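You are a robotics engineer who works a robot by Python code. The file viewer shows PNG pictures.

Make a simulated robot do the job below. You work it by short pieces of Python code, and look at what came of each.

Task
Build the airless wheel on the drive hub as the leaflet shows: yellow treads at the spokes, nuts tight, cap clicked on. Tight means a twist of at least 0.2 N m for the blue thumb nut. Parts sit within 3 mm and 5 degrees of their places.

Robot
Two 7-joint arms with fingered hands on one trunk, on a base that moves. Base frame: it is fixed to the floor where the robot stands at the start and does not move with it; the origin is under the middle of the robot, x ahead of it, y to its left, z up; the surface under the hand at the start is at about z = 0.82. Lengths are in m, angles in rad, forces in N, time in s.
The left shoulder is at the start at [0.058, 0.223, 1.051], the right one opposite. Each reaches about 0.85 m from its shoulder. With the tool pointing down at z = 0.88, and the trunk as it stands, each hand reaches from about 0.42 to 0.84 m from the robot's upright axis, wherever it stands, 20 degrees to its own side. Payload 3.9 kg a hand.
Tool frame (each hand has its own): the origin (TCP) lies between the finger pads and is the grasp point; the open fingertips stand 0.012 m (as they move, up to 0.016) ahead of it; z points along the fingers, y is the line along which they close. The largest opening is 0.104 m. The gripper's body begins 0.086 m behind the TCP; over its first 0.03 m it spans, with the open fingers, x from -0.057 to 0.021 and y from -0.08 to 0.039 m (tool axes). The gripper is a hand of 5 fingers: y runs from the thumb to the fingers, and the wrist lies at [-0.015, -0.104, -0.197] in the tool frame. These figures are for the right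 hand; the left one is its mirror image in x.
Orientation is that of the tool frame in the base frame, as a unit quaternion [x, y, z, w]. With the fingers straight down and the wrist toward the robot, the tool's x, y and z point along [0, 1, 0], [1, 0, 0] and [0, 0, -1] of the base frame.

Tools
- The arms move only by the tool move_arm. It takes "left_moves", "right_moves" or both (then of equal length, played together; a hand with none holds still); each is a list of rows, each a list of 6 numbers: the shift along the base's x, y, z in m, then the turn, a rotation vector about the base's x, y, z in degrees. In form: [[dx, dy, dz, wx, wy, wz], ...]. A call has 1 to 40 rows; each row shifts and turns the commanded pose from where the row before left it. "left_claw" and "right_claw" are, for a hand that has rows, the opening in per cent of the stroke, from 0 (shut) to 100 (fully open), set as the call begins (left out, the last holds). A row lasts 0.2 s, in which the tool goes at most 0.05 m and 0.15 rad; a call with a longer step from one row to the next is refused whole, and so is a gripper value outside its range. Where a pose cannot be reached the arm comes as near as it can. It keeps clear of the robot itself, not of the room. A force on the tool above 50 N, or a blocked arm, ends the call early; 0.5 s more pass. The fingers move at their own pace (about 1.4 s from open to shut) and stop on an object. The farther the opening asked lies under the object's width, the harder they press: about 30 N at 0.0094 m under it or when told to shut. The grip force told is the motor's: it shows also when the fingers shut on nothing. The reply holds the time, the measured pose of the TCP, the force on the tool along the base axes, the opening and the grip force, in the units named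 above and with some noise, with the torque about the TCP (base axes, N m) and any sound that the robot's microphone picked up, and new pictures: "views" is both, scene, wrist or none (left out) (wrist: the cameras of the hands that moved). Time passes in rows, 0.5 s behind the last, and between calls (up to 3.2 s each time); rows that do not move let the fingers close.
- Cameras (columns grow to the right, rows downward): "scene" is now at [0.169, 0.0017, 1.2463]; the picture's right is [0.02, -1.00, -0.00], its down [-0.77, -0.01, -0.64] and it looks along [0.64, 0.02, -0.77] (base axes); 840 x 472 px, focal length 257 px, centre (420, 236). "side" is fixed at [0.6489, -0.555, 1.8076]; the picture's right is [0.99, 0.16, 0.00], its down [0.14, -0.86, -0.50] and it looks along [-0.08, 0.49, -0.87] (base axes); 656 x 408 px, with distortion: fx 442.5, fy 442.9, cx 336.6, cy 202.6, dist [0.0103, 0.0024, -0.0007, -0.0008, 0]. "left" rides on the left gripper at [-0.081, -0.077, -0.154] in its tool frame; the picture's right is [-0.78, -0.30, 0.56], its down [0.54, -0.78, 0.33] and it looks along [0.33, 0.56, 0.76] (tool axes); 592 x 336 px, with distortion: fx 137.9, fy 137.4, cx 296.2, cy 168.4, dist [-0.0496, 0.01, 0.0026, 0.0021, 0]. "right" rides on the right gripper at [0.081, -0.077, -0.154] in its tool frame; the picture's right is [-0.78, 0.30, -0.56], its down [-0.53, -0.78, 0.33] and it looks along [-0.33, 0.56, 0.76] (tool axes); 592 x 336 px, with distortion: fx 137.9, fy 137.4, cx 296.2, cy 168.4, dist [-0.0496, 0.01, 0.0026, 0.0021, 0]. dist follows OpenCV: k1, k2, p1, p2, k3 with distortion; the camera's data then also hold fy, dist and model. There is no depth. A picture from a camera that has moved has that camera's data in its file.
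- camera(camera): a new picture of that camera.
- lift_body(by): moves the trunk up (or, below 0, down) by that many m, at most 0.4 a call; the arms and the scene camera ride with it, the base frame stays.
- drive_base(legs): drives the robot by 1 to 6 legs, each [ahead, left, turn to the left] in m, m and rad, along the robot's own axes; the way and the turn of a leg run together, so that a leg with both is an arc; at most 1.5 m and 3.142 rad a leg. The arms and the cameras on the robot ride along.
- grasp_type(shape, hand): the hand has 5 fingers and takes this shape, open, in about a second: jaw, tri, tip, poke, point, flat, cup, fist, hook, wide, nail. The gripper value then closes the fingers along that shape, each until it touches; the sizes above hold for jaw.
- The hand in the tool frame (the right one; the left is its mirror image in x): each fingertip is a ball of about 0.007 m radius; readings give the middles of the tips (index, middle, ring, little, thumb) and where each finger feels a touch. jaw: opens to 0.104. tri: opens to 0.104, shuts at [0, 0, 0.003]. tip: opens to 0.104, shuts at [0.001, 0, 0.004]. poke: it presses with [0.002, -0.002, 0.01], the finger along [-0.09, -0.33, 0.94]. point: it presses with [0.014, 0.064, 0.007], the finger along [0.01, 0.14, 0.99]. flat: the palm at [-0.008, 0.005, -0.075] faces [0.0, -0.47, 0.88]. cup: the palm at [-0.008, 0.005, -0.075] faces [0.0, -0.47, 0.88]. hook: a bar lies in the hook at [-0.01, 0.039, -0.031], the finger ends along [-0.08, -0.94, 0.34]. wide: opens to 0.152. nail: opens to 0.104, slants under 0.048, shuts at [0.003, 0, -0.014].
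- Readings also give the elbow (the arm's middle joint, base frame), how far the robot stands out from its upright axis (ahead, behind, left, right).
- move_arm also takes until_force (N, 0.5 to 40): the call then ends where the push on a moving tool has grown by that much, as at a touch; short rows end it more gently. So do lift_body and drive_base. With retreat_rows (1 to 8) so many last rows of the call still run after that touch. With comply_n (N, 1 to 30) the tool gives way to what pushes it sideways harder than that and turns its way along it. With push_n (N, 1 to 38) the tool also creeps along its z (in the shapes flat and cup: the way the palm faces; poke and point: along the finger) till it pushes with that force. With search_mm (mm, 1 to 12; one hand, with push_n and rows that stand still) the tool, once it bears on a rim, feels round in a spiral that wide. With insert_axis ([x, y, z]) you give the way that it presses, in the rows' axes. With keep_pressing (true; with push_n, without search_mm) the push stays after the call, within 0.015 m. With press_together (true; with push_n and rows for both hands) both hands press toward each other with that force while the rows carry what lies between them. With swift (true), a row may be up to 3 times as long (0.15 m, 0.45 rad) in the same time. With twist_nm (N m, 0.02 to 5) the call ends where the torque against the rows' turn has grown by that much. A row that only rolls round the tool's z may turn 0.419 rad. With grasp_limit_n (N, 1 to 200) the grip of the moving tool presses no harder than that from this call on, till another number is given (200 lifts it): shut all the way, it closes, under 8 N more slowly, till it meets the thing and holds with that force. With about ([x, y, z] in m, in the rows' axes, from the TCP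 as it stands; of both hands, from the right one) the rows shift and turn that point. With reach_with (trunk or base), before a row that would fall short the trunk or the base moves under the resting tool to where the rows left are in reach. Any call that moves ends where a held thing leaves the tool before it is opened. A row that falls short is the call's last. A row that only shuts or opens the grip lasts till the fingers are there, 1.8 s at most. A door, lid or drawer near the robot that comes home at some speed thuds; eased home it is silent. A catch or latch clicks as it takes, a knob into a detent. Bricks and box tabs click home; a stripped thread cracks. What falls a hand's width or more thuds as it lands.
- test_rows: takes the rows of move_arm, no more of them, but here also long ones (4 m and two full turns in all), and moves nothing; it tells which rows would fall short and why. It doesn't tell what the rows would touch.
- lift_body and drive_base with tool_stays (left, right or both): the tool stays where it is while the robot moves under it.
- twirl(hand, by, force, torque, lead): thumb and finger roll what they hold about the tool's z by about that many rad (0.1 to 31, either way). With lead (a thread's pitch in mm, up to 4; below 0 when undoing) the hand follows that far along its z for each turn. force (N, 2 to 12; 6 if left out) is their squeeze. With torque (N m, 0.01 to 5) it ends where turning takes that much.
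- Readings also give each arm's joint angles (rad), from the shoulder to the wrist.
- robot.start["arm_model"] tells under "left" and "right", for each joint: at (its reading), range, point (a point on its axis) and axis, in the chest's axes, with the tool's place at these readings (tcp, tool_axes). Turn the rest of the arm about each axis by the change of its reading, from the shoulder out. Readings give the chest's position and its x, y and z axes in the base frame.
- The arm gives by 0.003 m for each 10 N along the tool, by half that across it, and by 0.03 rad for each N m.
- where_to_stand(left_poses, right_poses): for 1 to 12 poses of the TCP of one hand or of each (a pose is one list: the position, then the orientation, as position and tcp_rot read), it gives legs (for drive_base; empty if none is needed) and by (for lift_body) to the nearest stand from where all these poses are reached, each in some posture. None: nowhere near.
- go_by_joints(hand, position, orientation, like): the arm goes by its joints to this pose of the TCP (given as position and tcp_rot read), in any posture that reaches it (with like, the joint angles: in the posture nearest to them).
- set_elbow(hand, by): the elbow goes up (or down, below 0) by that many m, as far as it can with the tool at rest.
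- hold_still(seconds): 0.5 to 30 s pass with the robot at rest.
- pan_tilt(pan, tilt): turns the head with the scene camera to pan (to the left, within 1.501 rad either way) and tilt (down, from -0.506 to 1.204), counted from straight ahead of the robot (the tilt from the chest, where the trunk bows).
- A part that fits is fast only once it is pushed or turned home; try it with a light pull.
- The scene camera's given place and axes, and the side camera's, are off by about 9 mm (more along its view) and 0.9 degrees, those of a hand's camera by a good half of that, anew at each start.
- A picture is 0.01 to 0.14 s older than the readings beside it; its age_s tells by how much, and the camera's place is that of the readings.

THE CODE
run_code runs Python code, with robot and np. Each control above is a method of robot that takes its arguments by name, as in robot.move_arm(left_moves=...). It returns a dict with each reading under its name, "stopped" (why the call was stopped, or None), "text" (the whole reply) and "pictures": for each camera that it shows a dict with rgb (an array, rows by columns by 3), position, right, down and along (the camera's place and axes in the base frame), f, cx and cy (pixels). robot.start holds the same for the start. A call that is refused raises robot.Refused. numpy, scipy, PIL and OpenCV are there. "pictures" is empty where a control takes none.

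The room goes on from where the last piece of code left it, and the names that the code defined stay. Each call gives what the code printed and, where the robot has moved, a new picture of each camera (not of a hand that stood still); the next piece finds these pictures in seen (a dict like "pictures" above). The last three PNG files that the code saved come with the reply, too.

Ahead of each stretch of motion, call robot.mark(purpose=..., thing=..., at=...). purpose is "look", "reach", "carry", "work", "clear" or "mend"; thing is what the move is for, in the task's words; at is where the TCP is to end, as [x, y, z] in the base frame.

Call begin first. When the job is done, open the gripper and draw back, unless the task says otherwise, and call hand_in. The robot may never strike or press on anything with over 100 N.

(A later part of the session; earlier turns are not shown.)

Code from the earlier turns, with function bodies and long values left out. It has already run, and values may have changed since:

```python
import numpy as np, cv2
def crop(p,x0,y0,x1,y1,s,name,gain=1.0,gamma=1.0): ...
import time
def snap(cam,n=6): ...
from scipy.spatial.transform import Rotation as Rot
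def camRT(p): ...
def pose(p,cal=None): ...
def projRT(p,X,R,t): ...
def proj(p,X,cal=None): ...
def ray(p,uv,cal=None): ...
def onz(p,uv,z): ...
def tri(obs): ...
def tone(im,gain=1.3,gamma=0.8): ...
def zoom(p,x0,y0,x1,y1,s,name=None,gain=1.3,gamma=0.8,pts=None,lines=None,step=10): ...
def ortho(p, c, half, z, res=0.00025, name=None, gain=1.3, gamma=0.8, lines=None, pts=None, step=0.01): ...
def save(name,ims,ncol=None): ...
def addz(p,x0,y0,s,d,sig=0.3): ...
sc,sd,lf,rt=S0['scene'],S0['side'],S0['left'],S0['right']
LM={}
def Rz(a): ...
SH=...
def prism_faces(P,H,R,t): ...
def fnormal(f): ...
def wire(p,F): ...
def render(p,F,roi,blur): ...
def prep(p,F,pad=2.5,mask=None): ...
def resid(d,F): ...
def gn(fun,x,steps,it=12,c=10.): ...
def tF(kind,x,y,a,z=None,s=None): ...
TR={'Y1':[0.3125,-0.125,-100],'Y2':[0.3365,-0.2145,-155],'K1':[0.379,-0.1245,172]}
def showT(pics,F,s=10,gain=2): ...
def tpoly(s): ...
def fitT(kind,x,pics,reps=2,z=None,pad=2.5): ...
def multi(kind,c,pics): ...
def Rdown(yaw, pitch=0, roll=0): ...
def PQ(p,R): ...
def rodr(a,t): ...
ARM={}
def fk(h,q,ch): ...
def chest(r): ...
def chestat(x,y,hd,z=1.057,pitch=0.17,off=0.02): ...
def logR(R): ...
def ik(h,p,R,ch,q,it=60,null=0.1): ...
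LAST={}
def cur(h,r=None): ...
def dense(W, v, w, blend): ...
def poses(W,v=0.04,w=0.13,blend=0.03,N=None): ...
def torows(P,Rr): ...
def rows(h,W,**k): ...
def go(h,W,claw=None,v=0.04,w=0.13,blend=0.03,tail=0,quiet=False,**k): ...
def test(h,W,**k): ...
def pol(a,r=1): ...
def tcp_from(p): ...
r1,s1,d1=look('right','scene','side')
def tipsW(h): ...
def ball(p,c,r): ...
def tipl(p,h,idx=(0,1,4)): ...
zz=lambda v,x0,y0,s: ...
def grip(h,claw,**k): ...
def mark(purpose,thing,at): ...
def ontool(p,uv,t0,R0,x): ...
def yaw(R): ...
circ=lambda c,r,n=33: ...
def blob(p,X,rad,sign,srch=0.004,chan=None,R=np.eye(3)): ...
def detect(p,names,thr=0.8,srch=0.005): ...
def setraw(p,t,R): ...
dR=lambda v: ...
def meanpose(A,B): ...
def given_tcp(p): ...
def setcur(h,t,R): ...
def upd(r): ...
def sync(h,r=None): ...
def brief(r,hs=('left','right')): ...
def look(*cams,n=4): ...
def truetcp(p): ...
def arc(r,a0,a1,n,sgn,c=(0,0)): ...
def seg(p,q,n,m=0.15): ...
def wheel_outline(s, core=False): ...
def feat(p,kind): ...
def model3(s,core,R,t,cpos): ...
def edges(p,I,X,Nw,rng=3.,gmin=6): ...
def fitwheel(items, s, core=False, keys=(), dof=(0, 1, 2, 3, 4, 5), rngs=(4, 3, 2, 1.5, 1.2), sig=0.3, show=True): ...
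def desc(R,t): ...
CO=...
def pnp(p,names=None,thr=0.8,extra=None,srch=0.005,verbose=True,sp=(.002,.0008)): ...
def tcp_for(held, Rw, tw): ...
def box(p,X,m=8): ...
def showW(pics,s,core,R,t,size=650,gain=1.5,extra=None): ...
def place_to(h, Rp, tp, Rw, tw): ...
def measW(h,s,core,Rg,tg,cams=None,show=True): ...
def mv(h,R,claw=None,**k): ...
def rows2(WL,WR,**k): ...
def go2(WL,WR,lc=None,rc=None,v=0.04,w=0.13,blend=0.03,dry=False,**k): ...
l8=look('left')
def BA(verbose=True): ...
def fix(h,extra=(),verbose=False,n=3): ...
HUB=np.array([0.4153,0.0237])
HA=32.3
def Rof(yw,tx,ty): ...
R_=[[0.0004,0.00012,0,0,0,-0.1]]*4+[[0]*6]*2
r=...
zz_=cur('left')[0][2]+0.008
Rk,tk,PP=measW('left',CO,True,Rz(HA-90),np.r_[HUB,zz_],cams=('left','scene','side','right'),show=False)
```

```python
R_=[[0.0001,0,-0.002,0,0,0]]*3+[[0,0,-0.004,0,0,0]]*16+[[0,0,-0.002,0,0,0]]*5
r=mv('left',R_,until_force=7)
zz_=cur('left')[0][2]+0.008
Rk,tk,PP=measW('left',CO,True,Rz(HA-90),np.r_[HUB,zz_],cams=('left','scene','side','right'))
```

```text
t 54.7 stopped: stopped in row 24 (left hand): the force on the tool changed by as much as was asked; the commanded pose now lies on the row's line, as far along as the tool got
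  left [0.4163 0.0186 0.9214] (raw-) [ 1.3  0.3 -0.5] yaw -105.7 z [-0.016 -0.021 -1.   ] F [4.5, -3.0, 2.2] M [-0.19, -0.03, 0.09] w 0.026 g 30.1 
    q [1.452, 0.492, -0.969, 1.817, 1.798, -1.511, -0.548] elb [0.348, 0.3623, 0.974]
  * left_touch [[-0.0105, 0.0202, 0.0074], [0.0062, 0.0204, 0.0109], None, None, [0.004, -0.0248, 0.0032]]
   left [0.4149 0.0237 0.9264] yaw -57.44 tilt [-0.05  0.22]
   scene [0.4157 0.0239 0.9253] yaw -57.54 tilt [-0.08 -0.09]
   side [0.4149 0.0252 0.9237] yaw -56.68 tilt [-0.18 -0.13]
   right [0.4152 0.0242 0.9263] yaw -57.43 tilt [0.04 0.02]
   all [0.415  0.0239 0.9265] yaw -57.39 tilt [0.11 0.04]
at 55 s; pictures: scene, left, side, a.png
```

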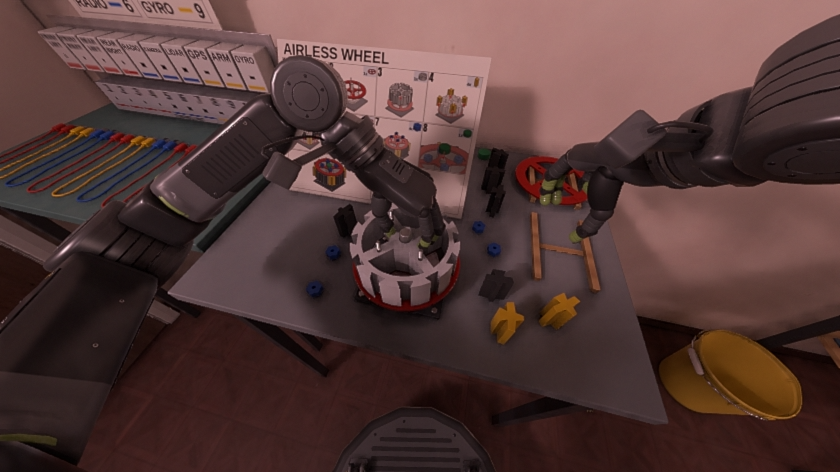

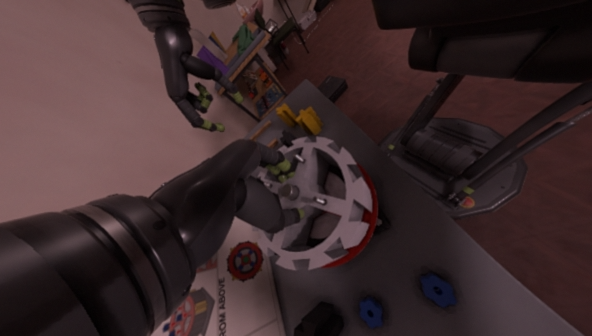

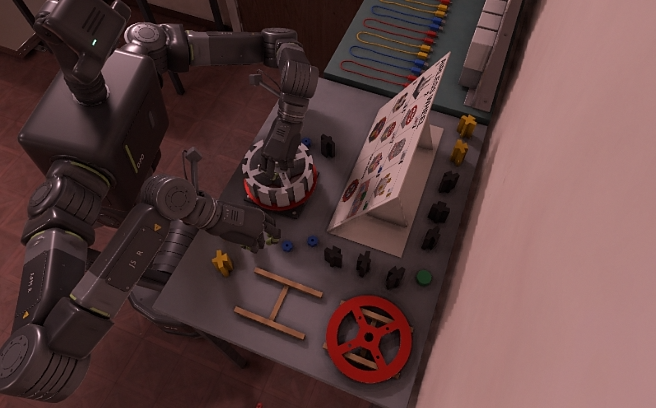

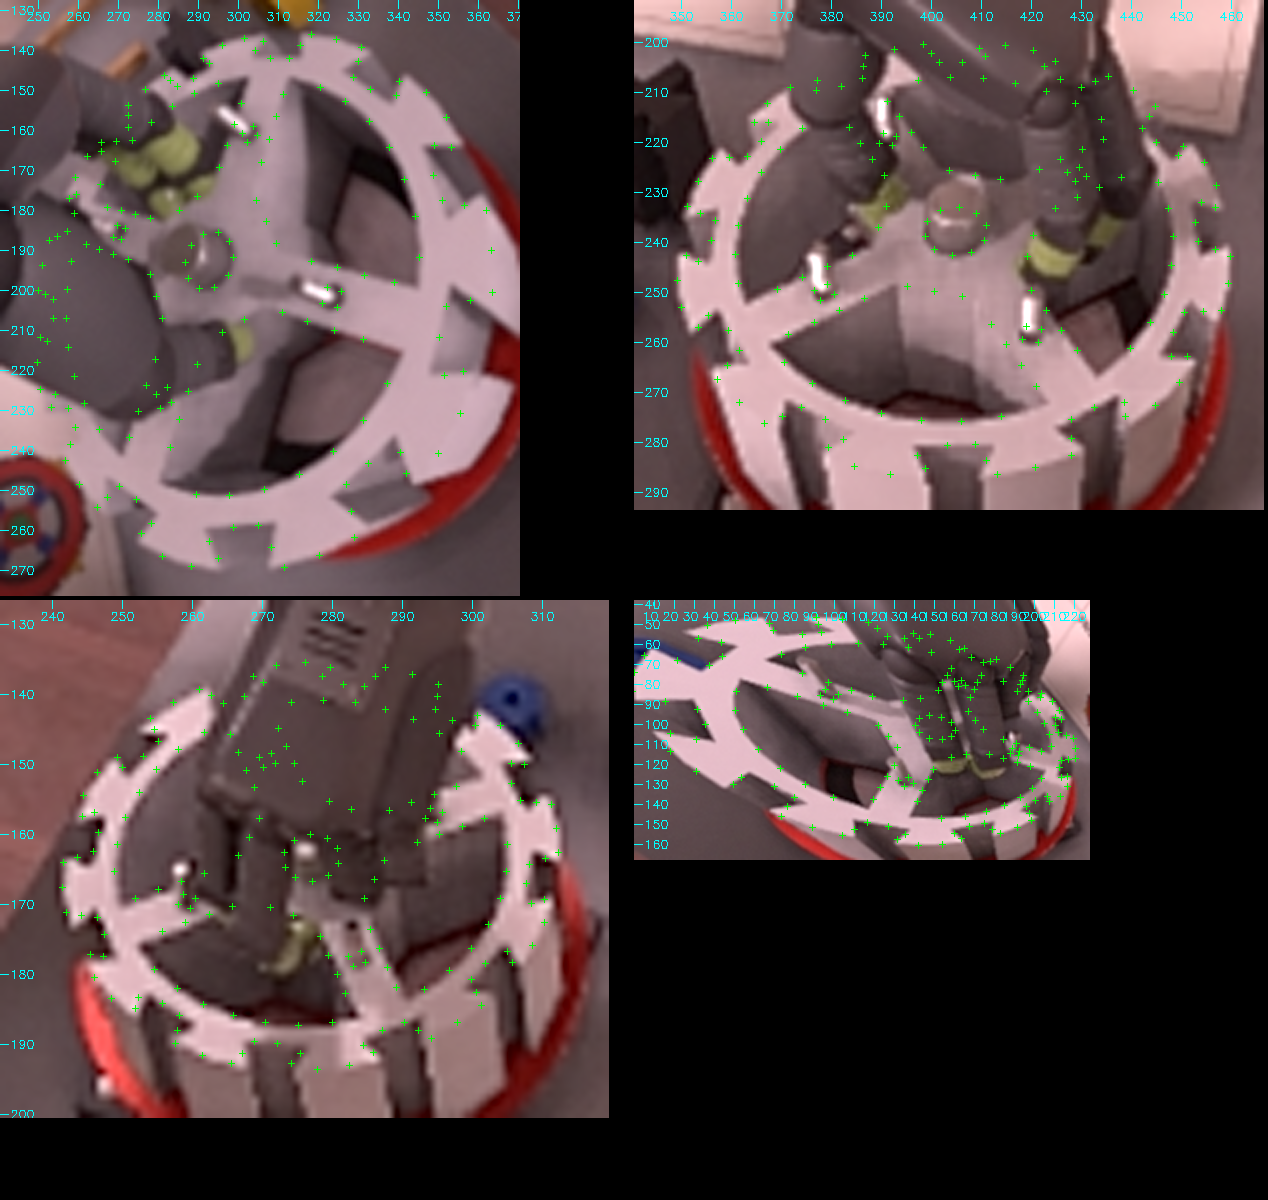

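```python
mark('clear','core',[0.46,0.22,1.0])
r=grip('left',58)
if 'left_touch' in r and any(x is not None for x in r['left_touch']): print('still touching')
else:
    p,R=cur('left')
    r=go('left',[(np.r_[p[:2],0.985],R),(np.r_[0.46,0.24,1.0],Rdown(-70))],v=0.035,blend=0.012)
    Rk,tk,PP=measW('left',CO,True,Rz(HA-90),np.r_[HUB,0.9264],cams=('left','scene','side','right'))
```

```text
t 56.9 stopped: None
  left [0.4149 0.0189 0.9219] (raw-) [ 0.4 -0.  -0.1] yaw -105.7 z [-0.016 -0.021 -1.   ] F [0.9, -0.2, 0.5] M [0.0, -0.02, 0.01] w 0.0603 g 0.0 
    q [1.452, 0.492, -0.969, 1.817, 1.798, -1.513, -0.546] elb [0.348, 0.3623, 0.974]
  * left_mean force [0.08, -0.69, 1.9]
    tips [[-0.0086, 0.0371, 0.0041], [0.0091, 0.0372, 0.0041], [0.0253, -0.0071, -0.0569], [0.0363, -0.0075, -0.061], [0.0008, -0.0379, 0.003]]
t 60.1 stopped: None
  left [0.4612 0.2411 0.9974] (raw-) [ 0.4  0.8 -0.3] yaw -69.9 z [-0.005  0.013 -1.   ] F [0.1, 0.8, -0.4] M [0.0, -0.01, 0.02] w 0.0605 g 0.0 
    q [1.51, 1.004, -0.754, 1.792, 1.855, -1.623, -0.386] elb [0.2471, 0.4922, 1.0183]
    err mm [ 1.1665  1.1182 -2.5556] deg [0.76 0.31 0.08] rows 11
   left [0.4151 0.0228 0.9255] yaw -57.66 tilt [-0.2   0.07]
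   scene [0.4161 0.0237 0.9251] yaw -57.62 tilt [-0.05 -0.05]
   side [0.4144 0.0257 0.923 ] yaw -57.63 tilt [-0.1  -0.03]
   right [0.4153 0.0243 0.9257] yaw -57.69 tilt [0.06 0.02]
   all [0.4151 0.0238 0.9262] yaw -57.68 tilt [0.11 0.1 ]
at 60 s; pictures: scene, left, side, a.png
```

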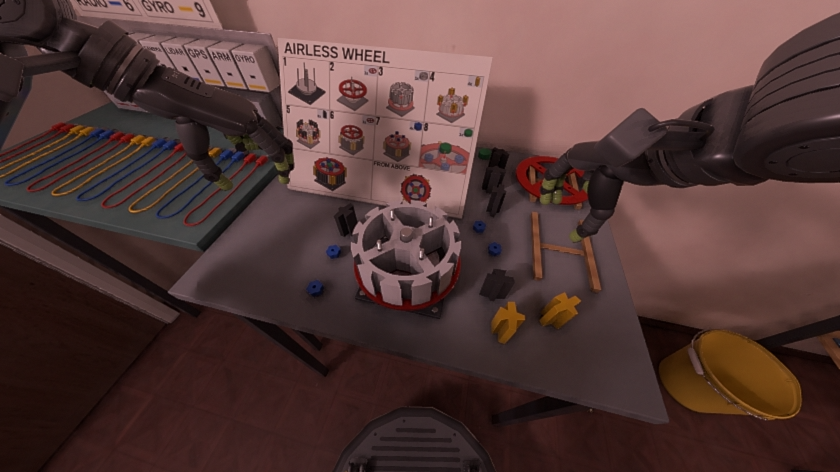

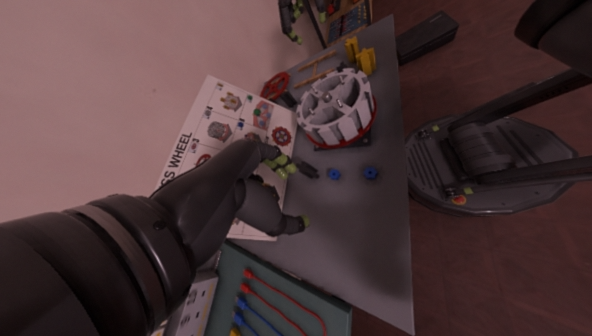

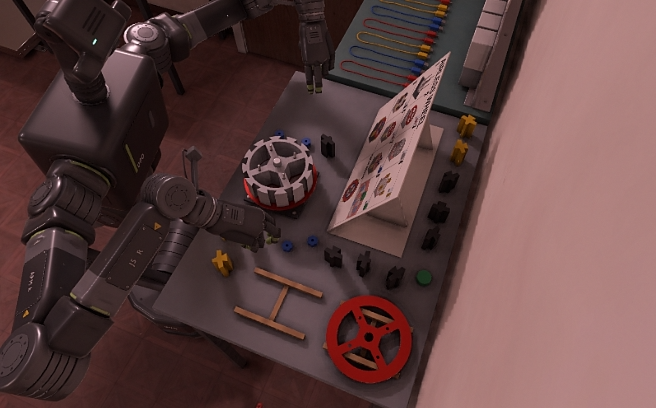

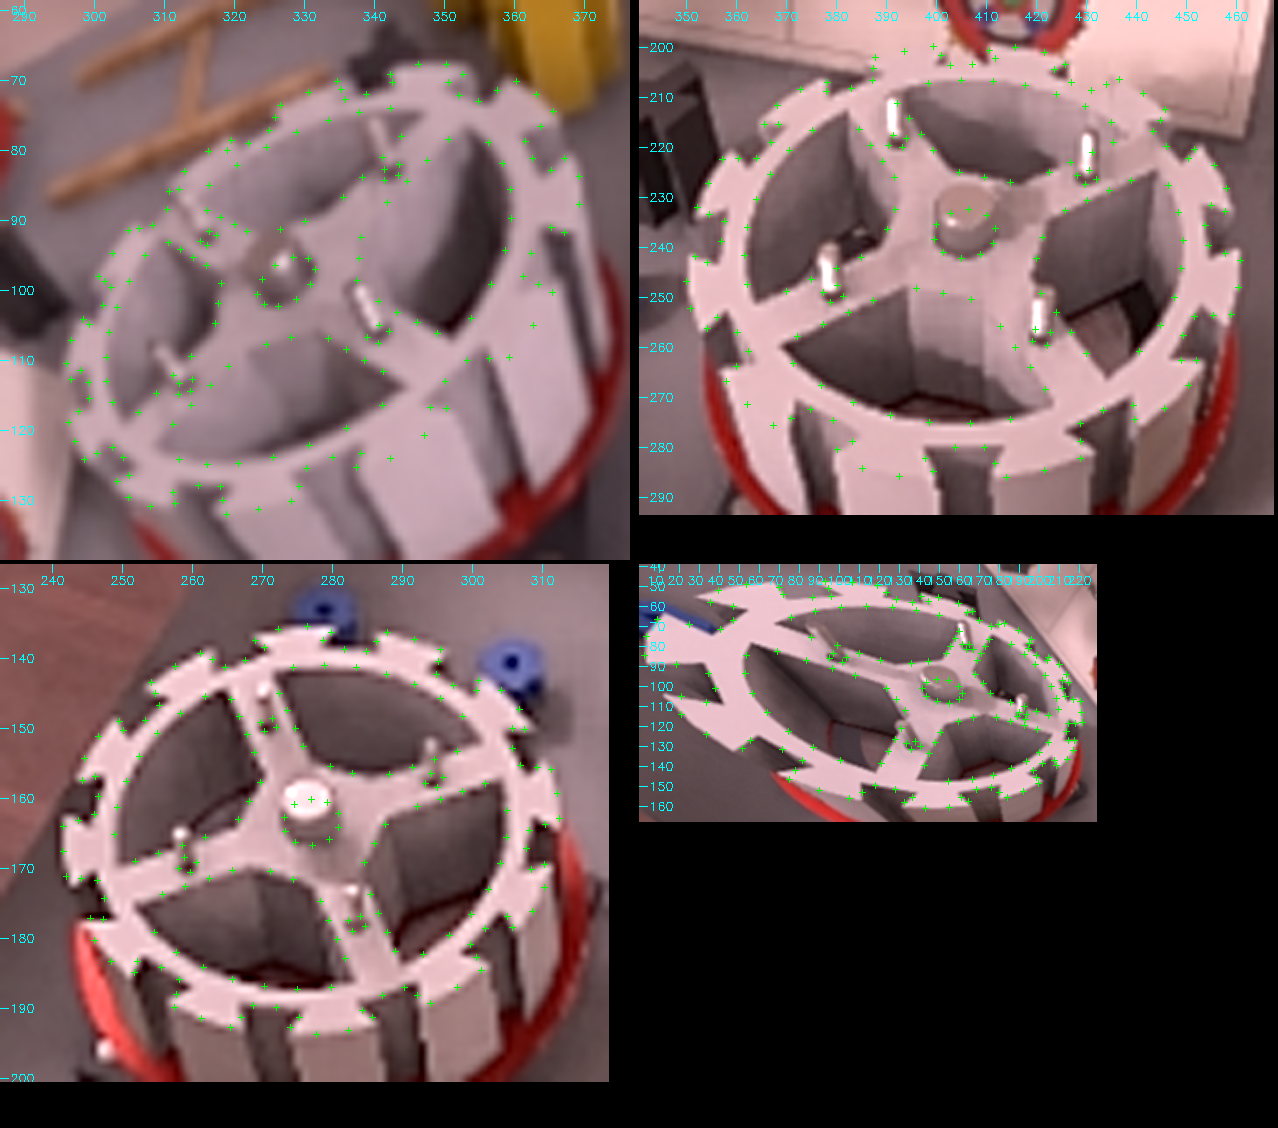

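```python
CW=[Rz(32.32),np.array([0.4151,0.0238,0.9262])]
TA=-12.6; UV=Rz(TA)  # columns: u, v, z
tuv=lambda X:np.asarray(X)@UV
fuv=lambda X:np.asarray(X)@UV.T
for n in ('tbNL','tbFR','lfBL','lfBR','lfTR','axle'): print(n,tuv(LM[n]))
print('wall base',tuv(onz(sc,[640,326],0)),tuv(onz(sc,[660,331],0)),tuv(onz(sc,[830,364],0)))
lfTL=tri([(sd,zz((677,58),315,40,5)),(PP[1],np.array([278.5,38.5]))]); print('TL',tuv(lfTL))
print('legs',tuv(onz(sc,[326,376],0)),tuv(onz(sc,[495,424],0)),tuv(onz(sc,[320,349],0)))
zoom(PP[0],380,0,592,240,5,'a.png',gain=3)
zoom(PP[2],400,0,560,200,6,'b.png',gain=1.6)
zoom(PP[1],60,0,330,260,5,'c.png',gain=1.8)
```

```text
tbNL [0.2603 0.5132 0.8197]
tbFR [ 0.8592 -0.285   0.8197]
lfBL [0.5531 0.4552 0.826 ]
lfBR [0.5583 0.0341 0.826 ]
lfTR [0.7086 0.0358 1.0862]
axle [0.3999 0.1136 0.9404]
wall base [ 0.8553 -0.9245  0.    ] [ 0.8518 -1.0125  0.    ] [ 0.8716 -1.7169  0.    ]
TL [0.704  0.4556 1.0856]
legs [0.2934 0.4671 0.    ] [ 0.2944 -0.2504  0.    ] [0.3881 0.5438 0.    ]
at 60 s; pictures: a.png, b.png, c.png
```

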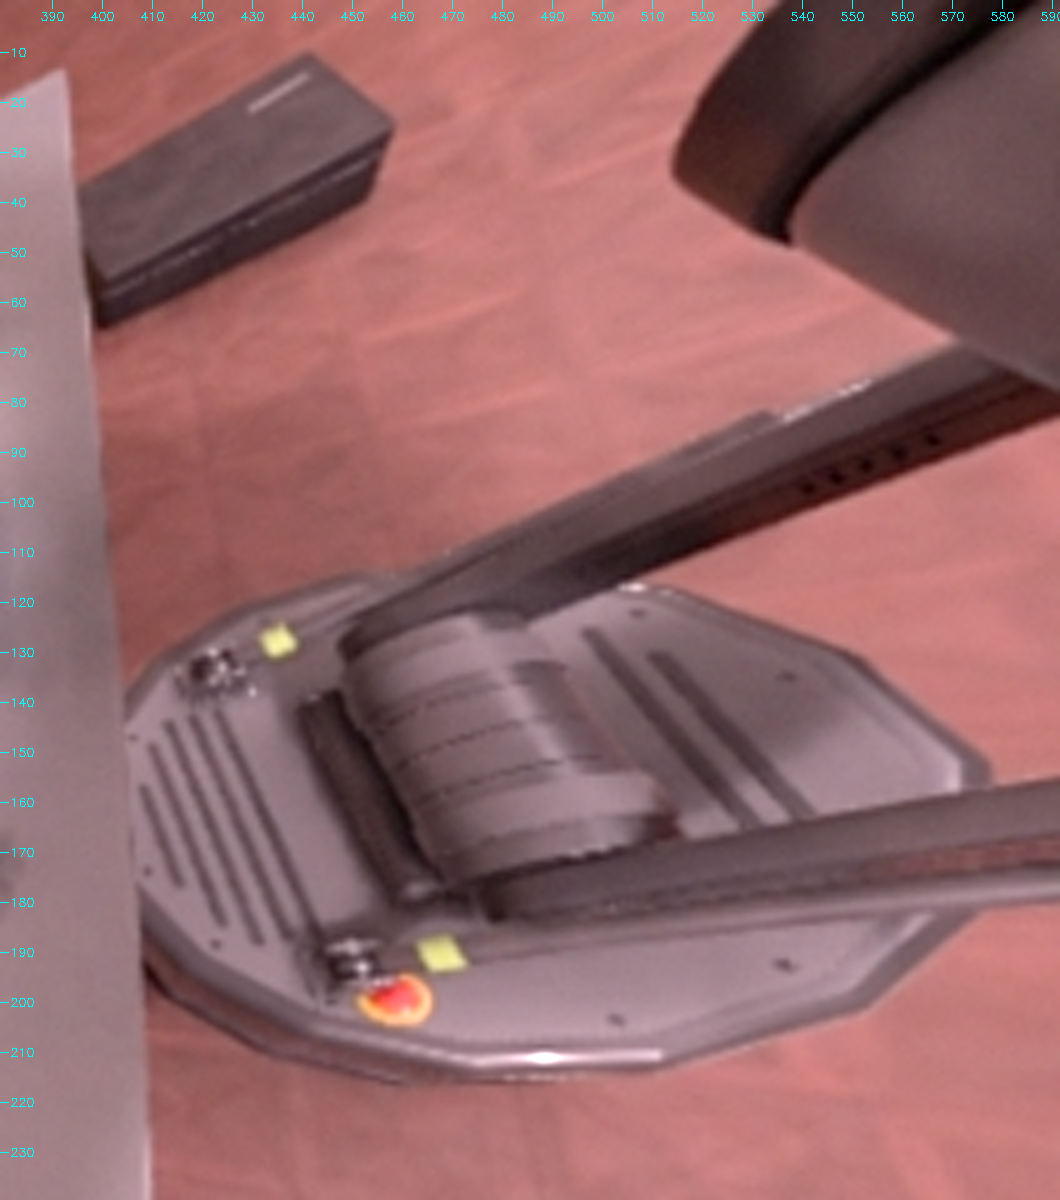

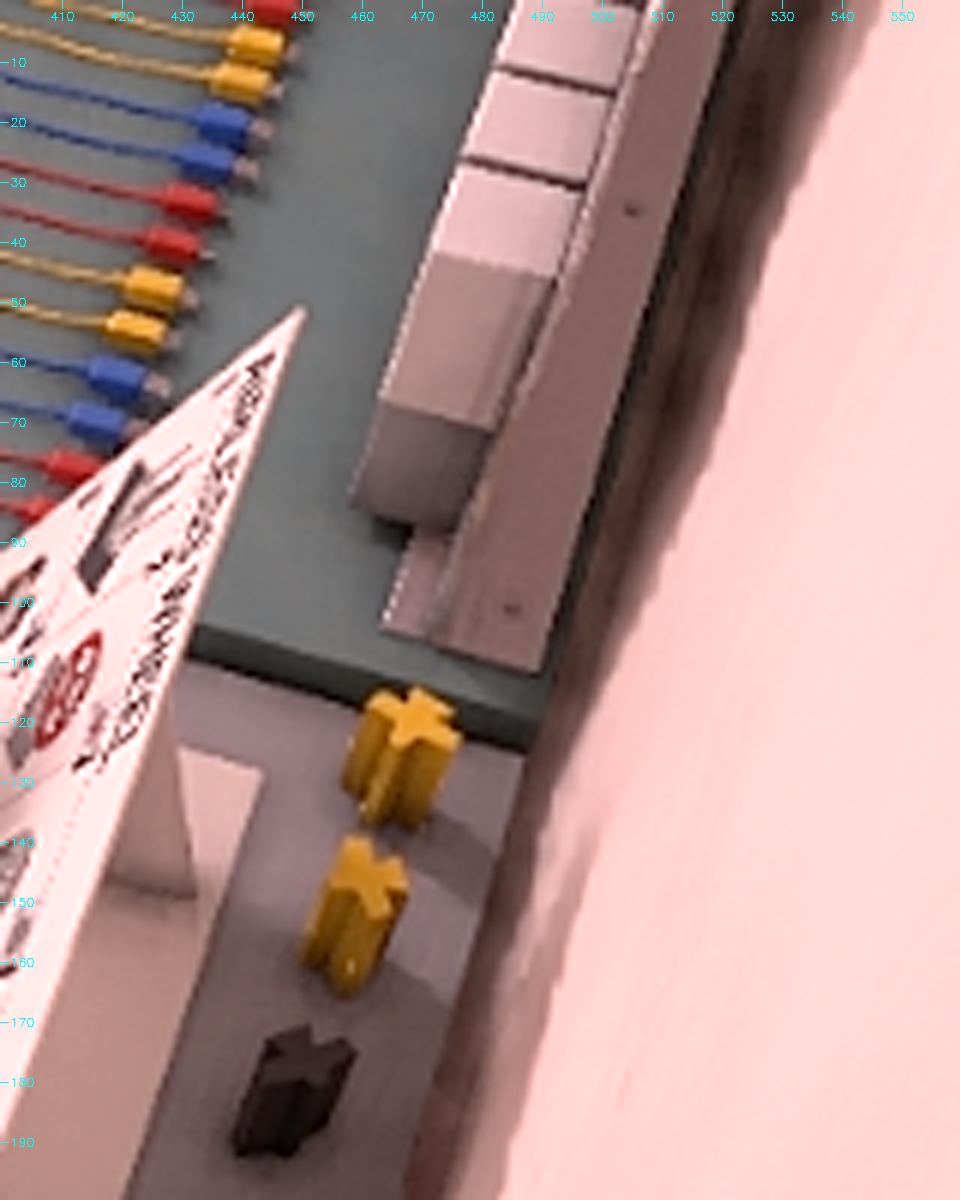

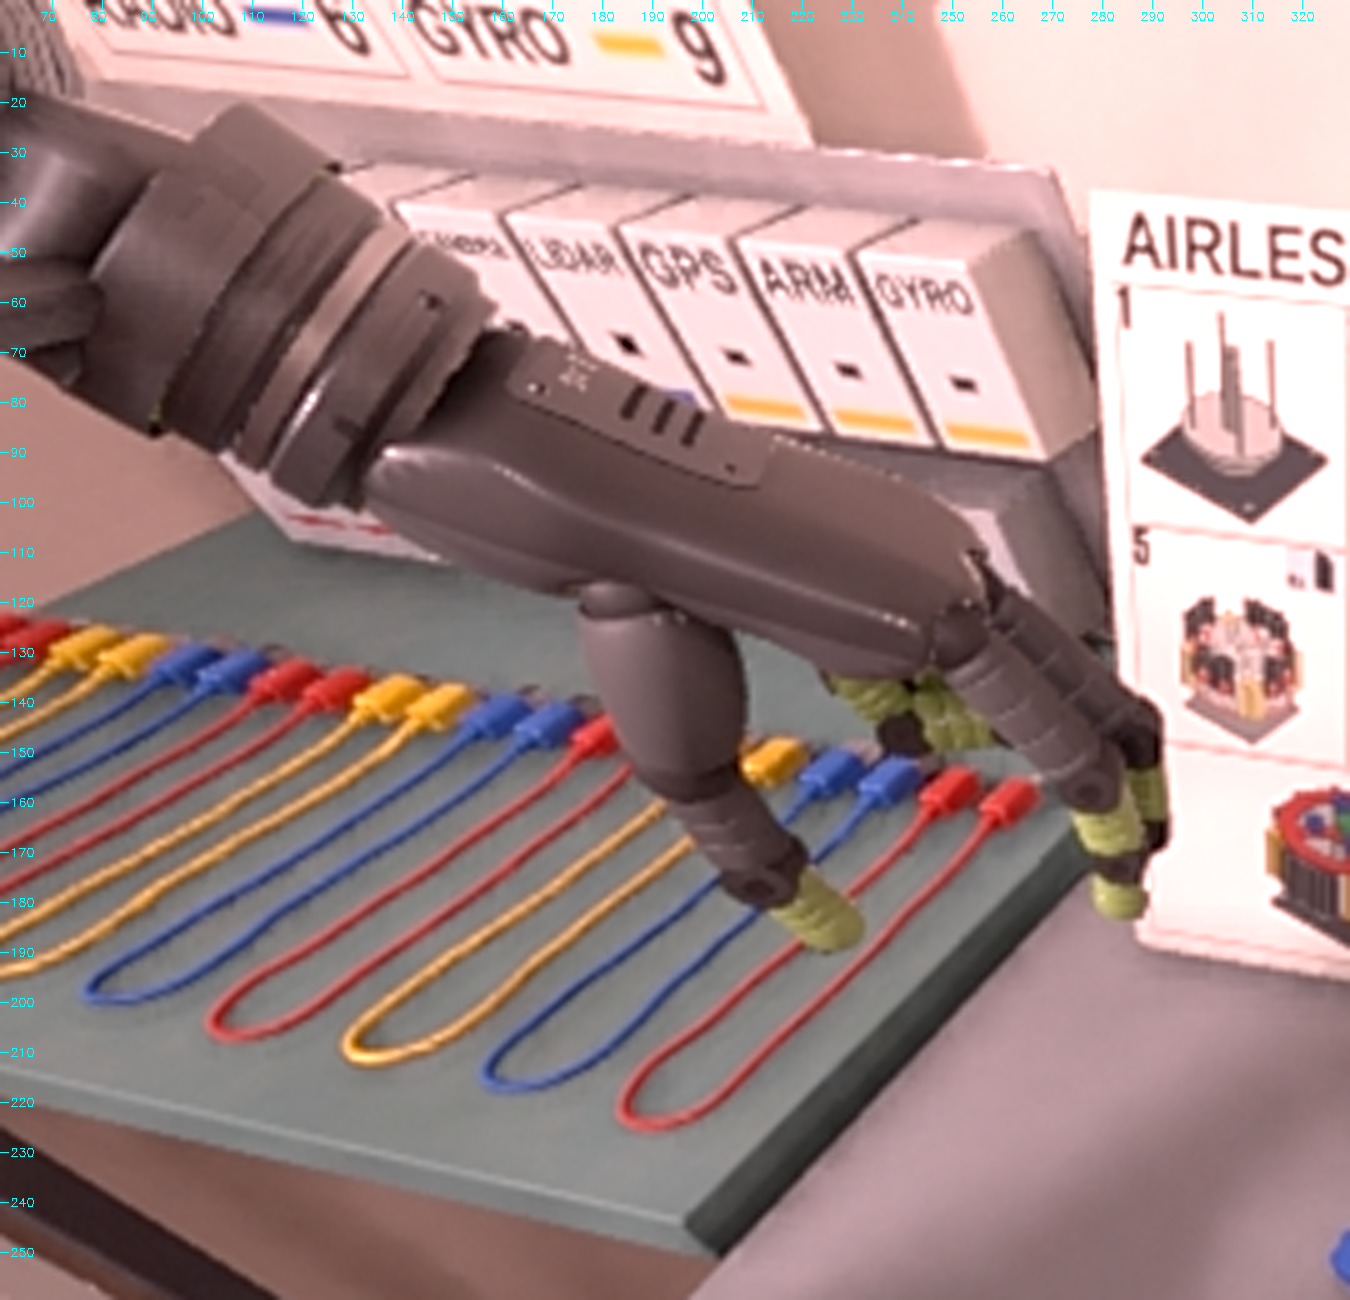

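```python
lS,sS,dS,rS=PP
for nm,a_,b_ in (('gyroTF',(253.3,51.5),(472,42)),('gyroTB',(266,45),(492,46)),('green NR',(196.5,243),(324,72))):
    X=tri([(sS,np.array(a_)),(dS,np.array(b_))]); print(nm,tuv(X),proj(sS,X)-a_,proj(dS,X)-b_)
def atu(p,uv,u):
    t,d=ray(p,np.array(uv,float)); t=tuv(t);d=tuv(d); return t+d*(u-t[0])/d[0]
print('backplate corner',atu(sS,(270,33),0.785),'chart corner',atu(sS,(222,29),0.785))
def caps(h,q,ch,tcp=None):
    p,R,P,X=fk(h,q,ch); sx=1 if h=='right' else -1
    T=lambda x,y,z:p+R@np.array([sx*x,y,z])
    el,wr=P[3],P[5]
    C=[('upper',P[1],el,0.05),('elbow',el-X[3]*0.03,el+X[3]*0.03,0.052),('fore',el,wr+(el-wr)*0.1,0.043),('wrist',wr-X[5]*0.018,wr+X[5]*0.018,0.04),
       ('flange',wr,T(-0.015,-0.052,-0.128),0.033),('palm1',T(-0.002,-0.05,-0.13),T(0.0,0.017,-0.075),0.02),('palm2',T(-0.03,-0.05,-0.13),T(-0.035,0.012,-0.07),0.02),
       ('cam',T(0.087,-0.086,-0.166),T(0.087,-0.086,-0.166),0.022),('stalk',T(0.087,-0.086,-0.166),T(0.015,-0.08,-0.17),0.01),
       ('index',T(0.006,0.025,-0.075),T(0.004,0.05,-0.035),0.011),('index2',T(0.004,0.05,-0.035),T(0.001,0.032,0.003),0.009),
       ('thumb',T(0.005,-0.035,-0.1),T(0.003,-0.042,-0.045),0.018),('thumb2',T(0.003,-0.042,-0.045),T(0,-0.033,0.003),0.01),
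       ('curl',T(-0.01,0.025,-0.035),T(-0.042,0.015,-0.038),0.012)]
    return C
def capl(p,C):
    L=[]
    for n,a_,b_,r_ in C:
        u=np.concatenate([ball(p,a_,r_),ball(p,b_,r_)]).astype(np.float32)
        if ((a_-pose(p)[1])@pose(p)[0])[2]<0.05 or ((b_-pose(p)[1])@pose(p)[0])[2]<0.05: continue
        hh=cv2.convexHull(u)[:,0]; L.append(np.r_[hh,hh[:1]])
    return L
CC=caps('left',LAST['left_joint angles'],chest(LAST))+caps('right',LAST['right_joint angles'],chest(LAST))
zoom(dS,0,0,340,408,3.5,'a.png',gain=2,lines=capl(dS,CC),step=20)
zoom(sS,0,0,840,472,2,'b.png',gain=2,lines=capl(sS,CC),step=40)
wl=[proj(sc,fuv([[u,v,z] for v in np.linspace(-1.8,-0.5,8)])) for u,z in ((0.86,0),(0.88,0),(0.90,0))]
zoom(sc,630,295,720,350,12,'c.png',gain=4,lines=wl)
```

```text
gyroTF [0.7436 0.561  1.0437] [0.3895 0.3105] [ 0.0196 -0.3481]
gyroTB [0.7935 0.5634 1.044 ] [-0.0464 -0.039 ] [-0.0038  0.0453]
green NR [0.3541 0.5202 0.84  ] [0.1638 0.0568] [ 0.0053 -0.0908]
backplate corner [0.785  0.5338 1.0707] chart corner [0.785  0.6595 1.0699]
at 60 s; pictures: a.png, b.png, c.png
```

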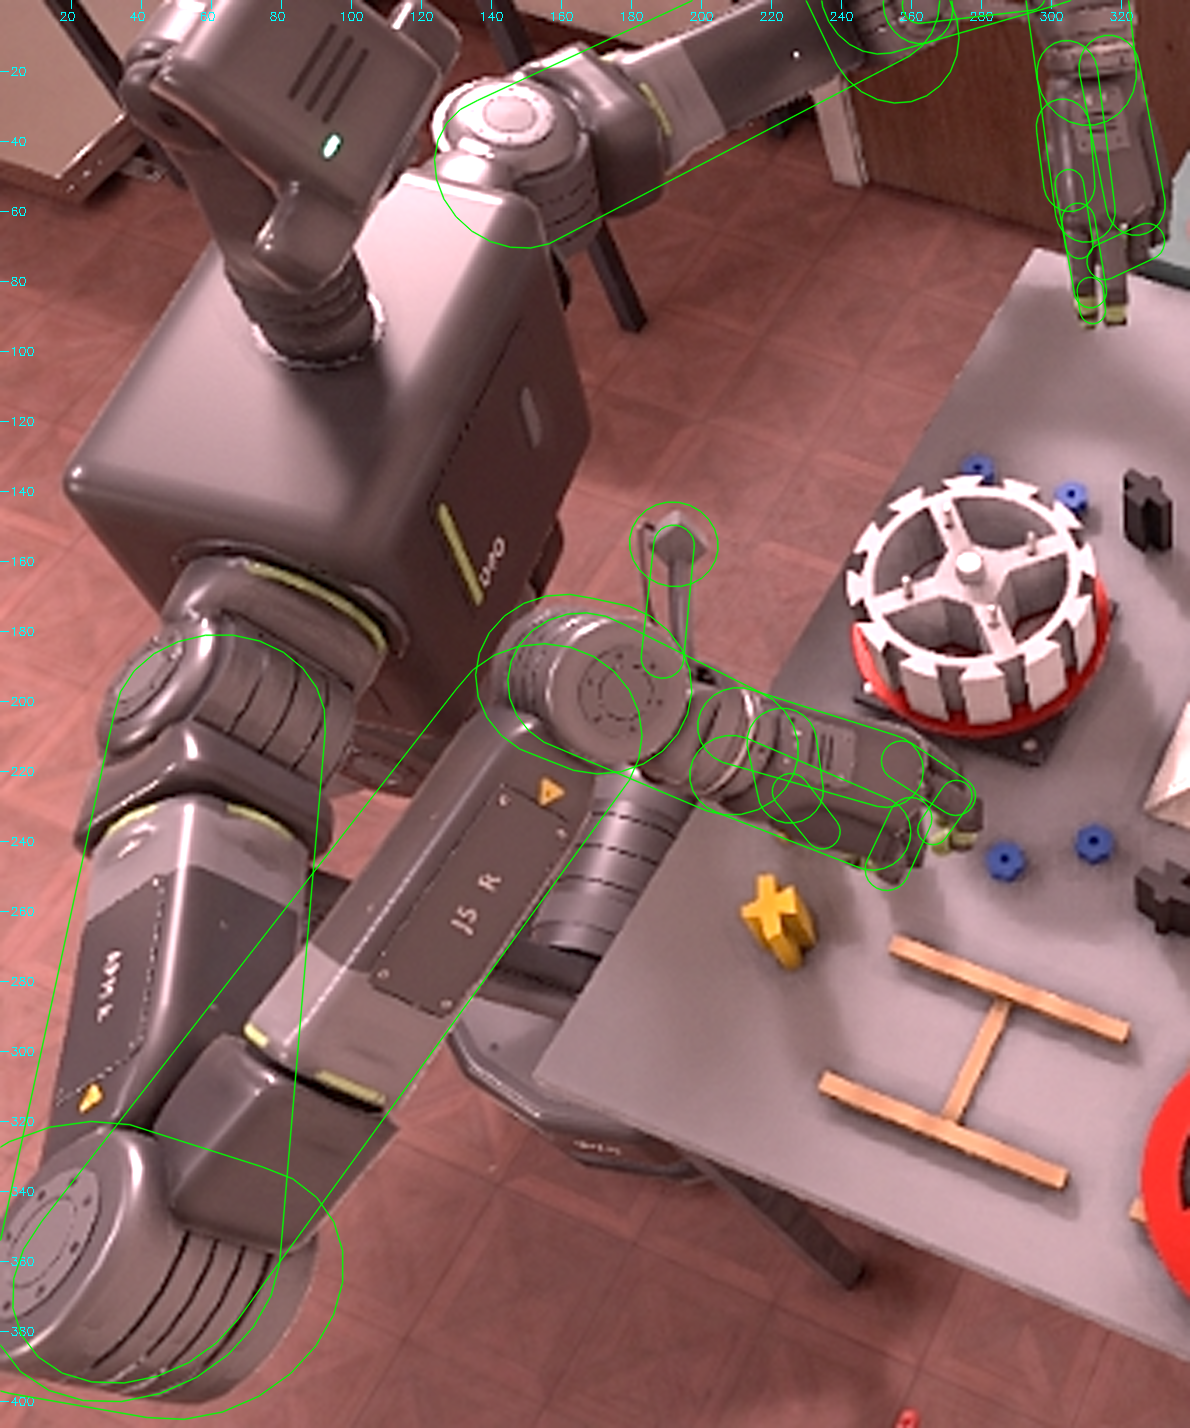

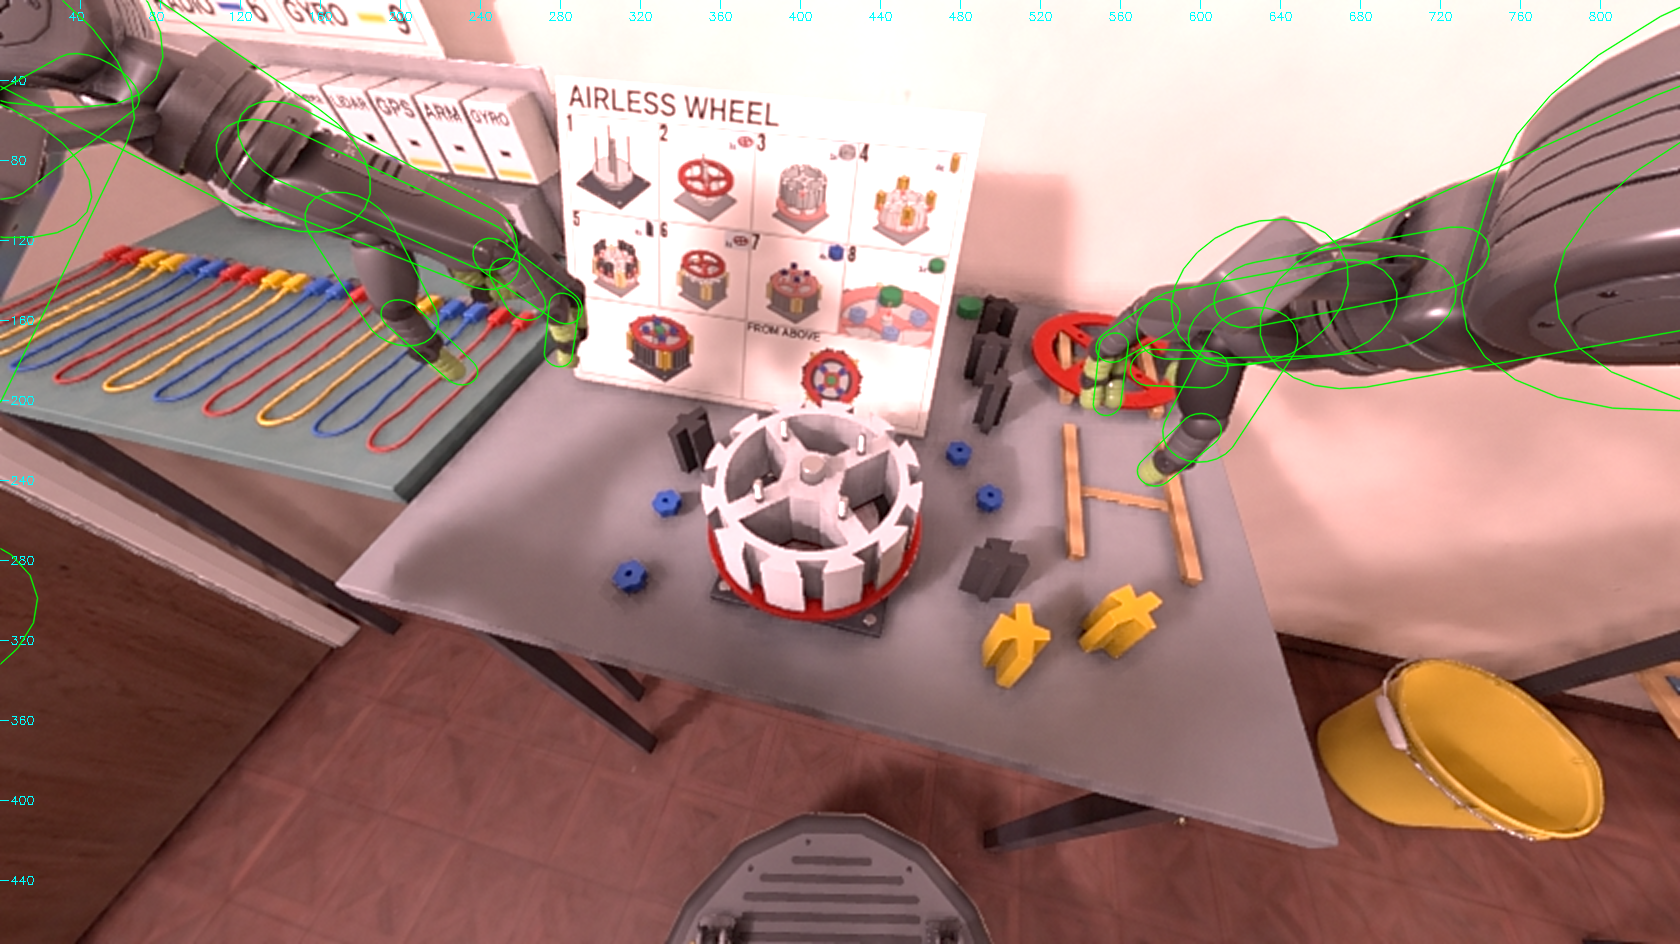

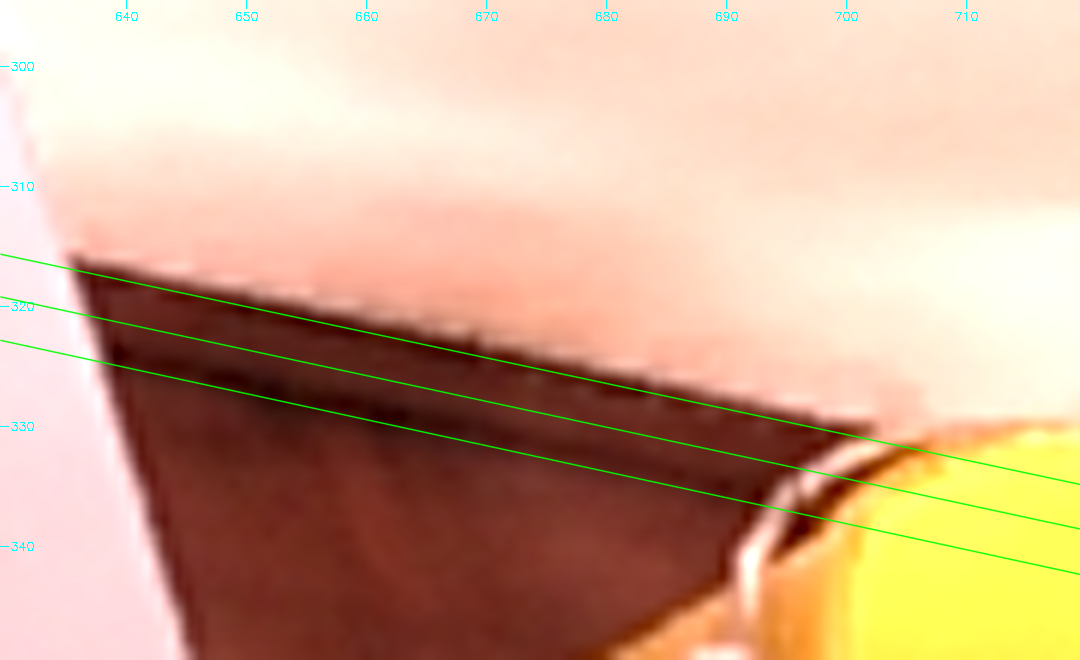

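```python
from scipy.optimize import minimize
print('strut foot',tuv(onz(sd,[406,226],0.824)),tuv(onz(sd,[432,149],0.824)),'base corner',tuv(onz(sd,[400.5,257],0.824)))
# refit all treads in the settled frame
ZT=0.8200
for k in TR:
    pics={'Y1':(sc,sd,rt),'Y2':(sc,sd,rt),'K1':(sc,sd,rt),'K2':(sd,sc,lf,r1),'K8':(sd,sc,l8)}.get(k,(sd,))
    x,e=fitT(k[0],TR[k],pics); TR[k]=list(x); print(k,x,'uv',tuv([x[0],x[1],0])[:2],round(e,1))
def sbox(P,lo,hi):
    d=np.maximum(np.array(lo)-P,P-np.array(hi)); return np.linalg.norm(np.maximum(d,0),axis=1)+np.minimum(d.max(1),0)
def spoly(Q,V):
    d=np.full(len(Q),1e9); ins=np.ones(len(Q),bool)
    for a_,b_ in zip(V,np.roll(V,-1,0)):
        e=b_-a_; w_=Q-a_; t_=np.clip(w_@e/(e@e),0,1); d=np.minimum(d,np.linalg.norm(w_-t_[:,None]*e,axis=1)); ins&=(e[0]*w_[:,1]-e[1]*w_[:,0])>0
    return np.where(ins,-d,d)
def ext(d2,d1): return np.hypot(np.maximum(d2,0),np.maximum(d1,0))+np.minimum(np.maximum(d2,d1),0)
STAND=set(TR)
def sdf(X,skip=()):
    P=tuv(X); D={}
    D['wall']=0.868-P[:,0]
    D['table']=sbox(P,[0.26,-0.285,0.78],[0.86,0.513,0.82])
    D['leaf']=ext(spoly(P[:,[0,2]],np.array([[0.553,0.82],[0.735,0.82],[0.711,1.087],[0.704,1.089]])),np.abs(P[:,1]-0.245)-0.212)
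    D['rack']=np.minimum(np.minimum(sbox(P,[0.74,0.558,0.8],[0.87,1.3,1.046]),sbox(P,[0.785,0.53,0.8],[0.87,1.3,1.075])),sbox(P,[0.78,0.65,0.8],[0.87,1.3,1.35]))
    D['green']=sbox(P,[0.354,0.52,0.78],[0.87,1.5,0.85])
    D['wheel']=ext(np.linalg.norm(X[:,:2]-HUB,axis=1)-0.108,X[:,2]-0.93)
    D['studs']=ext(np.linalg.norm(X[:,:2]-HUB,axis=1)-0.05,X[:,2]-0.95)
    for k in STAND:
        if k not in skip: D[k]=ext(np.linalg.norm(X[:,:2]-(np.array(TR[k][:2])+pol(TR[k][2],0.004)),axis=1)-0.024,X[:,2]-0.881)
    return D
def clear(h,q,ch,skip=(),det=False):
    C=caps(h,q,ch); X=[];r_=[];nm=[]
    for n,a_,b_,rad in C:
        m=max(1,int(np.linalg.norm(a_-b_)/0.015)+1) if n not in('upper','fore') else 22
        X.append(a_+np.linspace(0,1,m+1)[:,None]*(b_-a_)); r_+=[rad]*(m+1); nm+=[n]*(m+1)
    D=sdf(np.concatenate(X),skip); r_=np.array(r_)
    if det: return sorted([(round(float((d-r_).min()),4),k,nm[int((d-r_).argmin())]) for k,d in D.items()])[:4]
    return np.array([(d-r_).min() for d in D.values()])
def gripT(k,typ):
    # typ: lug heading minus tool heading (0,90,180,270); returns the TCP and tool heading
    x,y,a=TR[k]; s=SH[k[0]]; off=5.0 if typ%180 else (s['t']+s['h']-s['d'])/2
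    return np.r_[np.array([x,y])+pol(a,off/1000),0.8735],a-typ
def basech(b,z=1.27,pitch=0.1):
    p=fuv([b[0],b[1],0]); return chestat(p[0],p[1],b[2]+TA,z,pitch)
def solve(h,k,typ,b0,fixb=False,umax=0.25,pitch=0.1,z=1.27,chf=None,tilt=(25,25),q0=None):
    p,psi=gripT(k,typ); A=ARM[h]
    ch0=chf or basech(b0,z,pitch)
    q,e,m=ik(h,p,Rdown(psi),ch0,q0 if q0 is not None else [1.6,1.0,-1.2,1.0,1.0,-0.5,0.7],it=40)
    def un(x): return x[:7],(chf or basech(b0 if fixb else x[7:10]*[1,1,57.3],z,pitch)),x[10],x[11],x[12]
    def eq(x):
        q,ch,pi_,ro,t_=un(x); pp,RR,_,_=fk(h,q,ch); return np.r_[(pp-p)*5,logR(RR@Rdown(psi,pi_*57.3,ro*57.3).T)]
    def ine(x):
        q,ch,pi_,ro,t_=un(x); r=[(clear(h,q,ch,(k,))-t_*0.1)*10]
        if not(fixb or chf): r.append([(np.hypot(x[7]-a_,x[8]-b_)-0.325)*10 for a_,b_ in((0.31,0.48),(0.31,-0.255))])
        return np.concatenate(r)
    cost=lambda x:-x[12]+0.4*x[10]**2+0.4*x[11]**2+0.1*x[7]+0.03*x[9]**2
    bd=[(l+0.12,u_-0.12) for l,u_ in zip(A['lo'],A['hi'])]; bd[3]=(0.35,2.4)
    bd+=[(-0.1,umax),(-0.2,0.5),(-0.8,0.8),(-tilt[0]/57.3,tilt[0]/57.3),(-tilt[1]/57.3,tilt[1]/57.3),(-1,0.3)]
    o=minimize(cost,np.r_[q,b0[0],b0[1],b0[2]/57.3,0,0,0],bounds=bd,constraints=[dict(type='eq',fun=eq),dict(type='ineq',fun=ine)],method='SLSQP',options=dict(maxiter=60,eps=1e-5))
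    x=o.x; q,ch,*_=un(x)
    return dict(ok=np.abs(eq(x)).max()<2e-3,q=q,base=(x[7:10]*[1,1,57.3]).round(3),pitch=round(x[10]*57.3),roll=round(x[11]*57.3),psi=round((psi+180)%360-180),cl=clear(h,q,ch,(k,),True)[:3])
t0=time.time()
for k in ('Y4','Y3'):
  for h in ('left','right'):
    for typ in (0,90,180,270):
        ps=(gripT(k,typ)[1]-TA+180)%360-180
        if (h=='left' and -150<ps<0) or (h=='right' and 0<ps<150):
            print(k,h,typ,solve(h,k,typ,[0.2,0.15,0]))
print(time.time()-t0)
```

```text
strut foot [0.7382 0.1215 0.824 ] [0.7351 0.375  0.824 ] base corner [0.7504 0.037  0.824 ]
Y1 [  0.3133  -0.1273 -99.9812] uv [ 0.3336 -0.0559] 7.2
Y2 [   0.3369   -0.2172 -155.7633] uv [ 0.3762 -0.1385] 8.0
K1 [  0.3787  -0.1278 171.6557] uv [ 0.3974 -0.0421] 3.8
K2 [  0.5849  -0.16   250.935 ] uv [ 0.6057 -0.0286] 4.3
K3 [  0.6507  -0.1675 -11.8648] uv [ 0.6716 -0.0215] 5.5
K4 [  0.7254  -0.1888 317.6965] uv [ 0.7491 -0.026 ] 3.3
K5 [  0.8078  -0.0825 144.2641] uv [0.8064 0.0957] 3.3
K6 [  0.8207  -0.0027 259.2468] uv [0.8015 0.1764] 2.7
K7 [  0.8384   0.0891 301.3021] uv [0.7987 0.2698] 2.7
Y3 [  0.8699   0.1865 196.0478] uv [0.8082 0.3718] 6.9
Y4 [  0.8868   0.2811 239.6713] uv [0.8041 0.4678] 10.6
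K8 [ 0.5133  0.1469 55.7304] uv [0.4689 0.2554] 4.3
Y4 left 0 {'ok': np.True_, 'q': array([ 1.4145,  0.6611, -1.7605,  0.517 ,  1.9966, -1.2488, -1.7514]), 'base': array([  0.091,   0.24 , -20.971]), 'pitch': -25, 'roll': 0, 'psi': -120, 'cl': [(0.0074, 'leaf', 'fore'), (0.0074, 'wall', 'wrist'), (0.0075, 'rack', 'wrist')]}
Y4 left 270 {'ok': np.True_, 'q': array([ 1.1192,  0.653 , -1.3296,  0.7519,  1.1035, -0.1347,  0.3588]), 'base': array([ -0.025,   0.363, -19.724]), 'pitch': 23, 'roll': -5, 'psi': -30, 'cl': [(-0.0103, 'leaf', 'cam'), (-0.0021, 'rack', 'palm2'), (0.0245, 'wall', 'index')]}
Y4 right 180 {'ok': np.True_, 'q': array([ 1.3961,  0.7424, -2.1352,  0.35  ,  2.7083, -0.6299, -1.5082]), 'base': array([-0.065,  0.495, 40.48 ]), 'pitch': -8, 'roll': -23, 'psi': 60, 'cl': [(-0.0338, 'leaf', 'fore'), (0.0007, 'rack', 'index'), (0.0236, 'green', 'index2')]}
Y3 left 270 {'ok': np.True_, 'q': array([ 1.1758,  0.7099, -1.322 ,  1.1092,  1.7214, -0.8101, -0.9003]), 'base': array([ 0.174,  0.151, -1.915]), 'pitch': 0, 'roll': 5, 'psi': -74, 'cl': [(-0.0245, 'leaf', 'cam'), (0.0109, 'wall', 'curl'), (0.02, 'rack', 'wrist')]}
Y3 right 90 {'ok': np.True_, 'q': array([ 1.4443,  0.6118, -2.1416,  0.3683,  2.7423, -1.1426, -1.9535]), 'base': array([ 0.054,  0.28 , 41.759]), 'pitch': -9, 'roll': -8, 'psi': 106, 'cl': [(-0.0011, 'leaf', 'cam'), (-0.001, 'wall', 'wrist'), (0.0303, 'Y4', 'index2')]}
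Y3 right 180 {'ok': np.True_, 'q': array([ 1.6146,  0.436 , -2.1797,  1.0104,  1.7151, -0.6022,  0.7208]), 'base': array([ 0.137,  0.205, 30.496]), 'pitch': -13, 'roll': 8, 'psi': 16, 'cl': [(0.0005, 'leaf', 'cam'), (0.0005, 'wall', 'palm2'), (0.0345, 'table', 'index2')]}
17.90678906440735
at 60 s; pictures: none, as the robot has not moved
```

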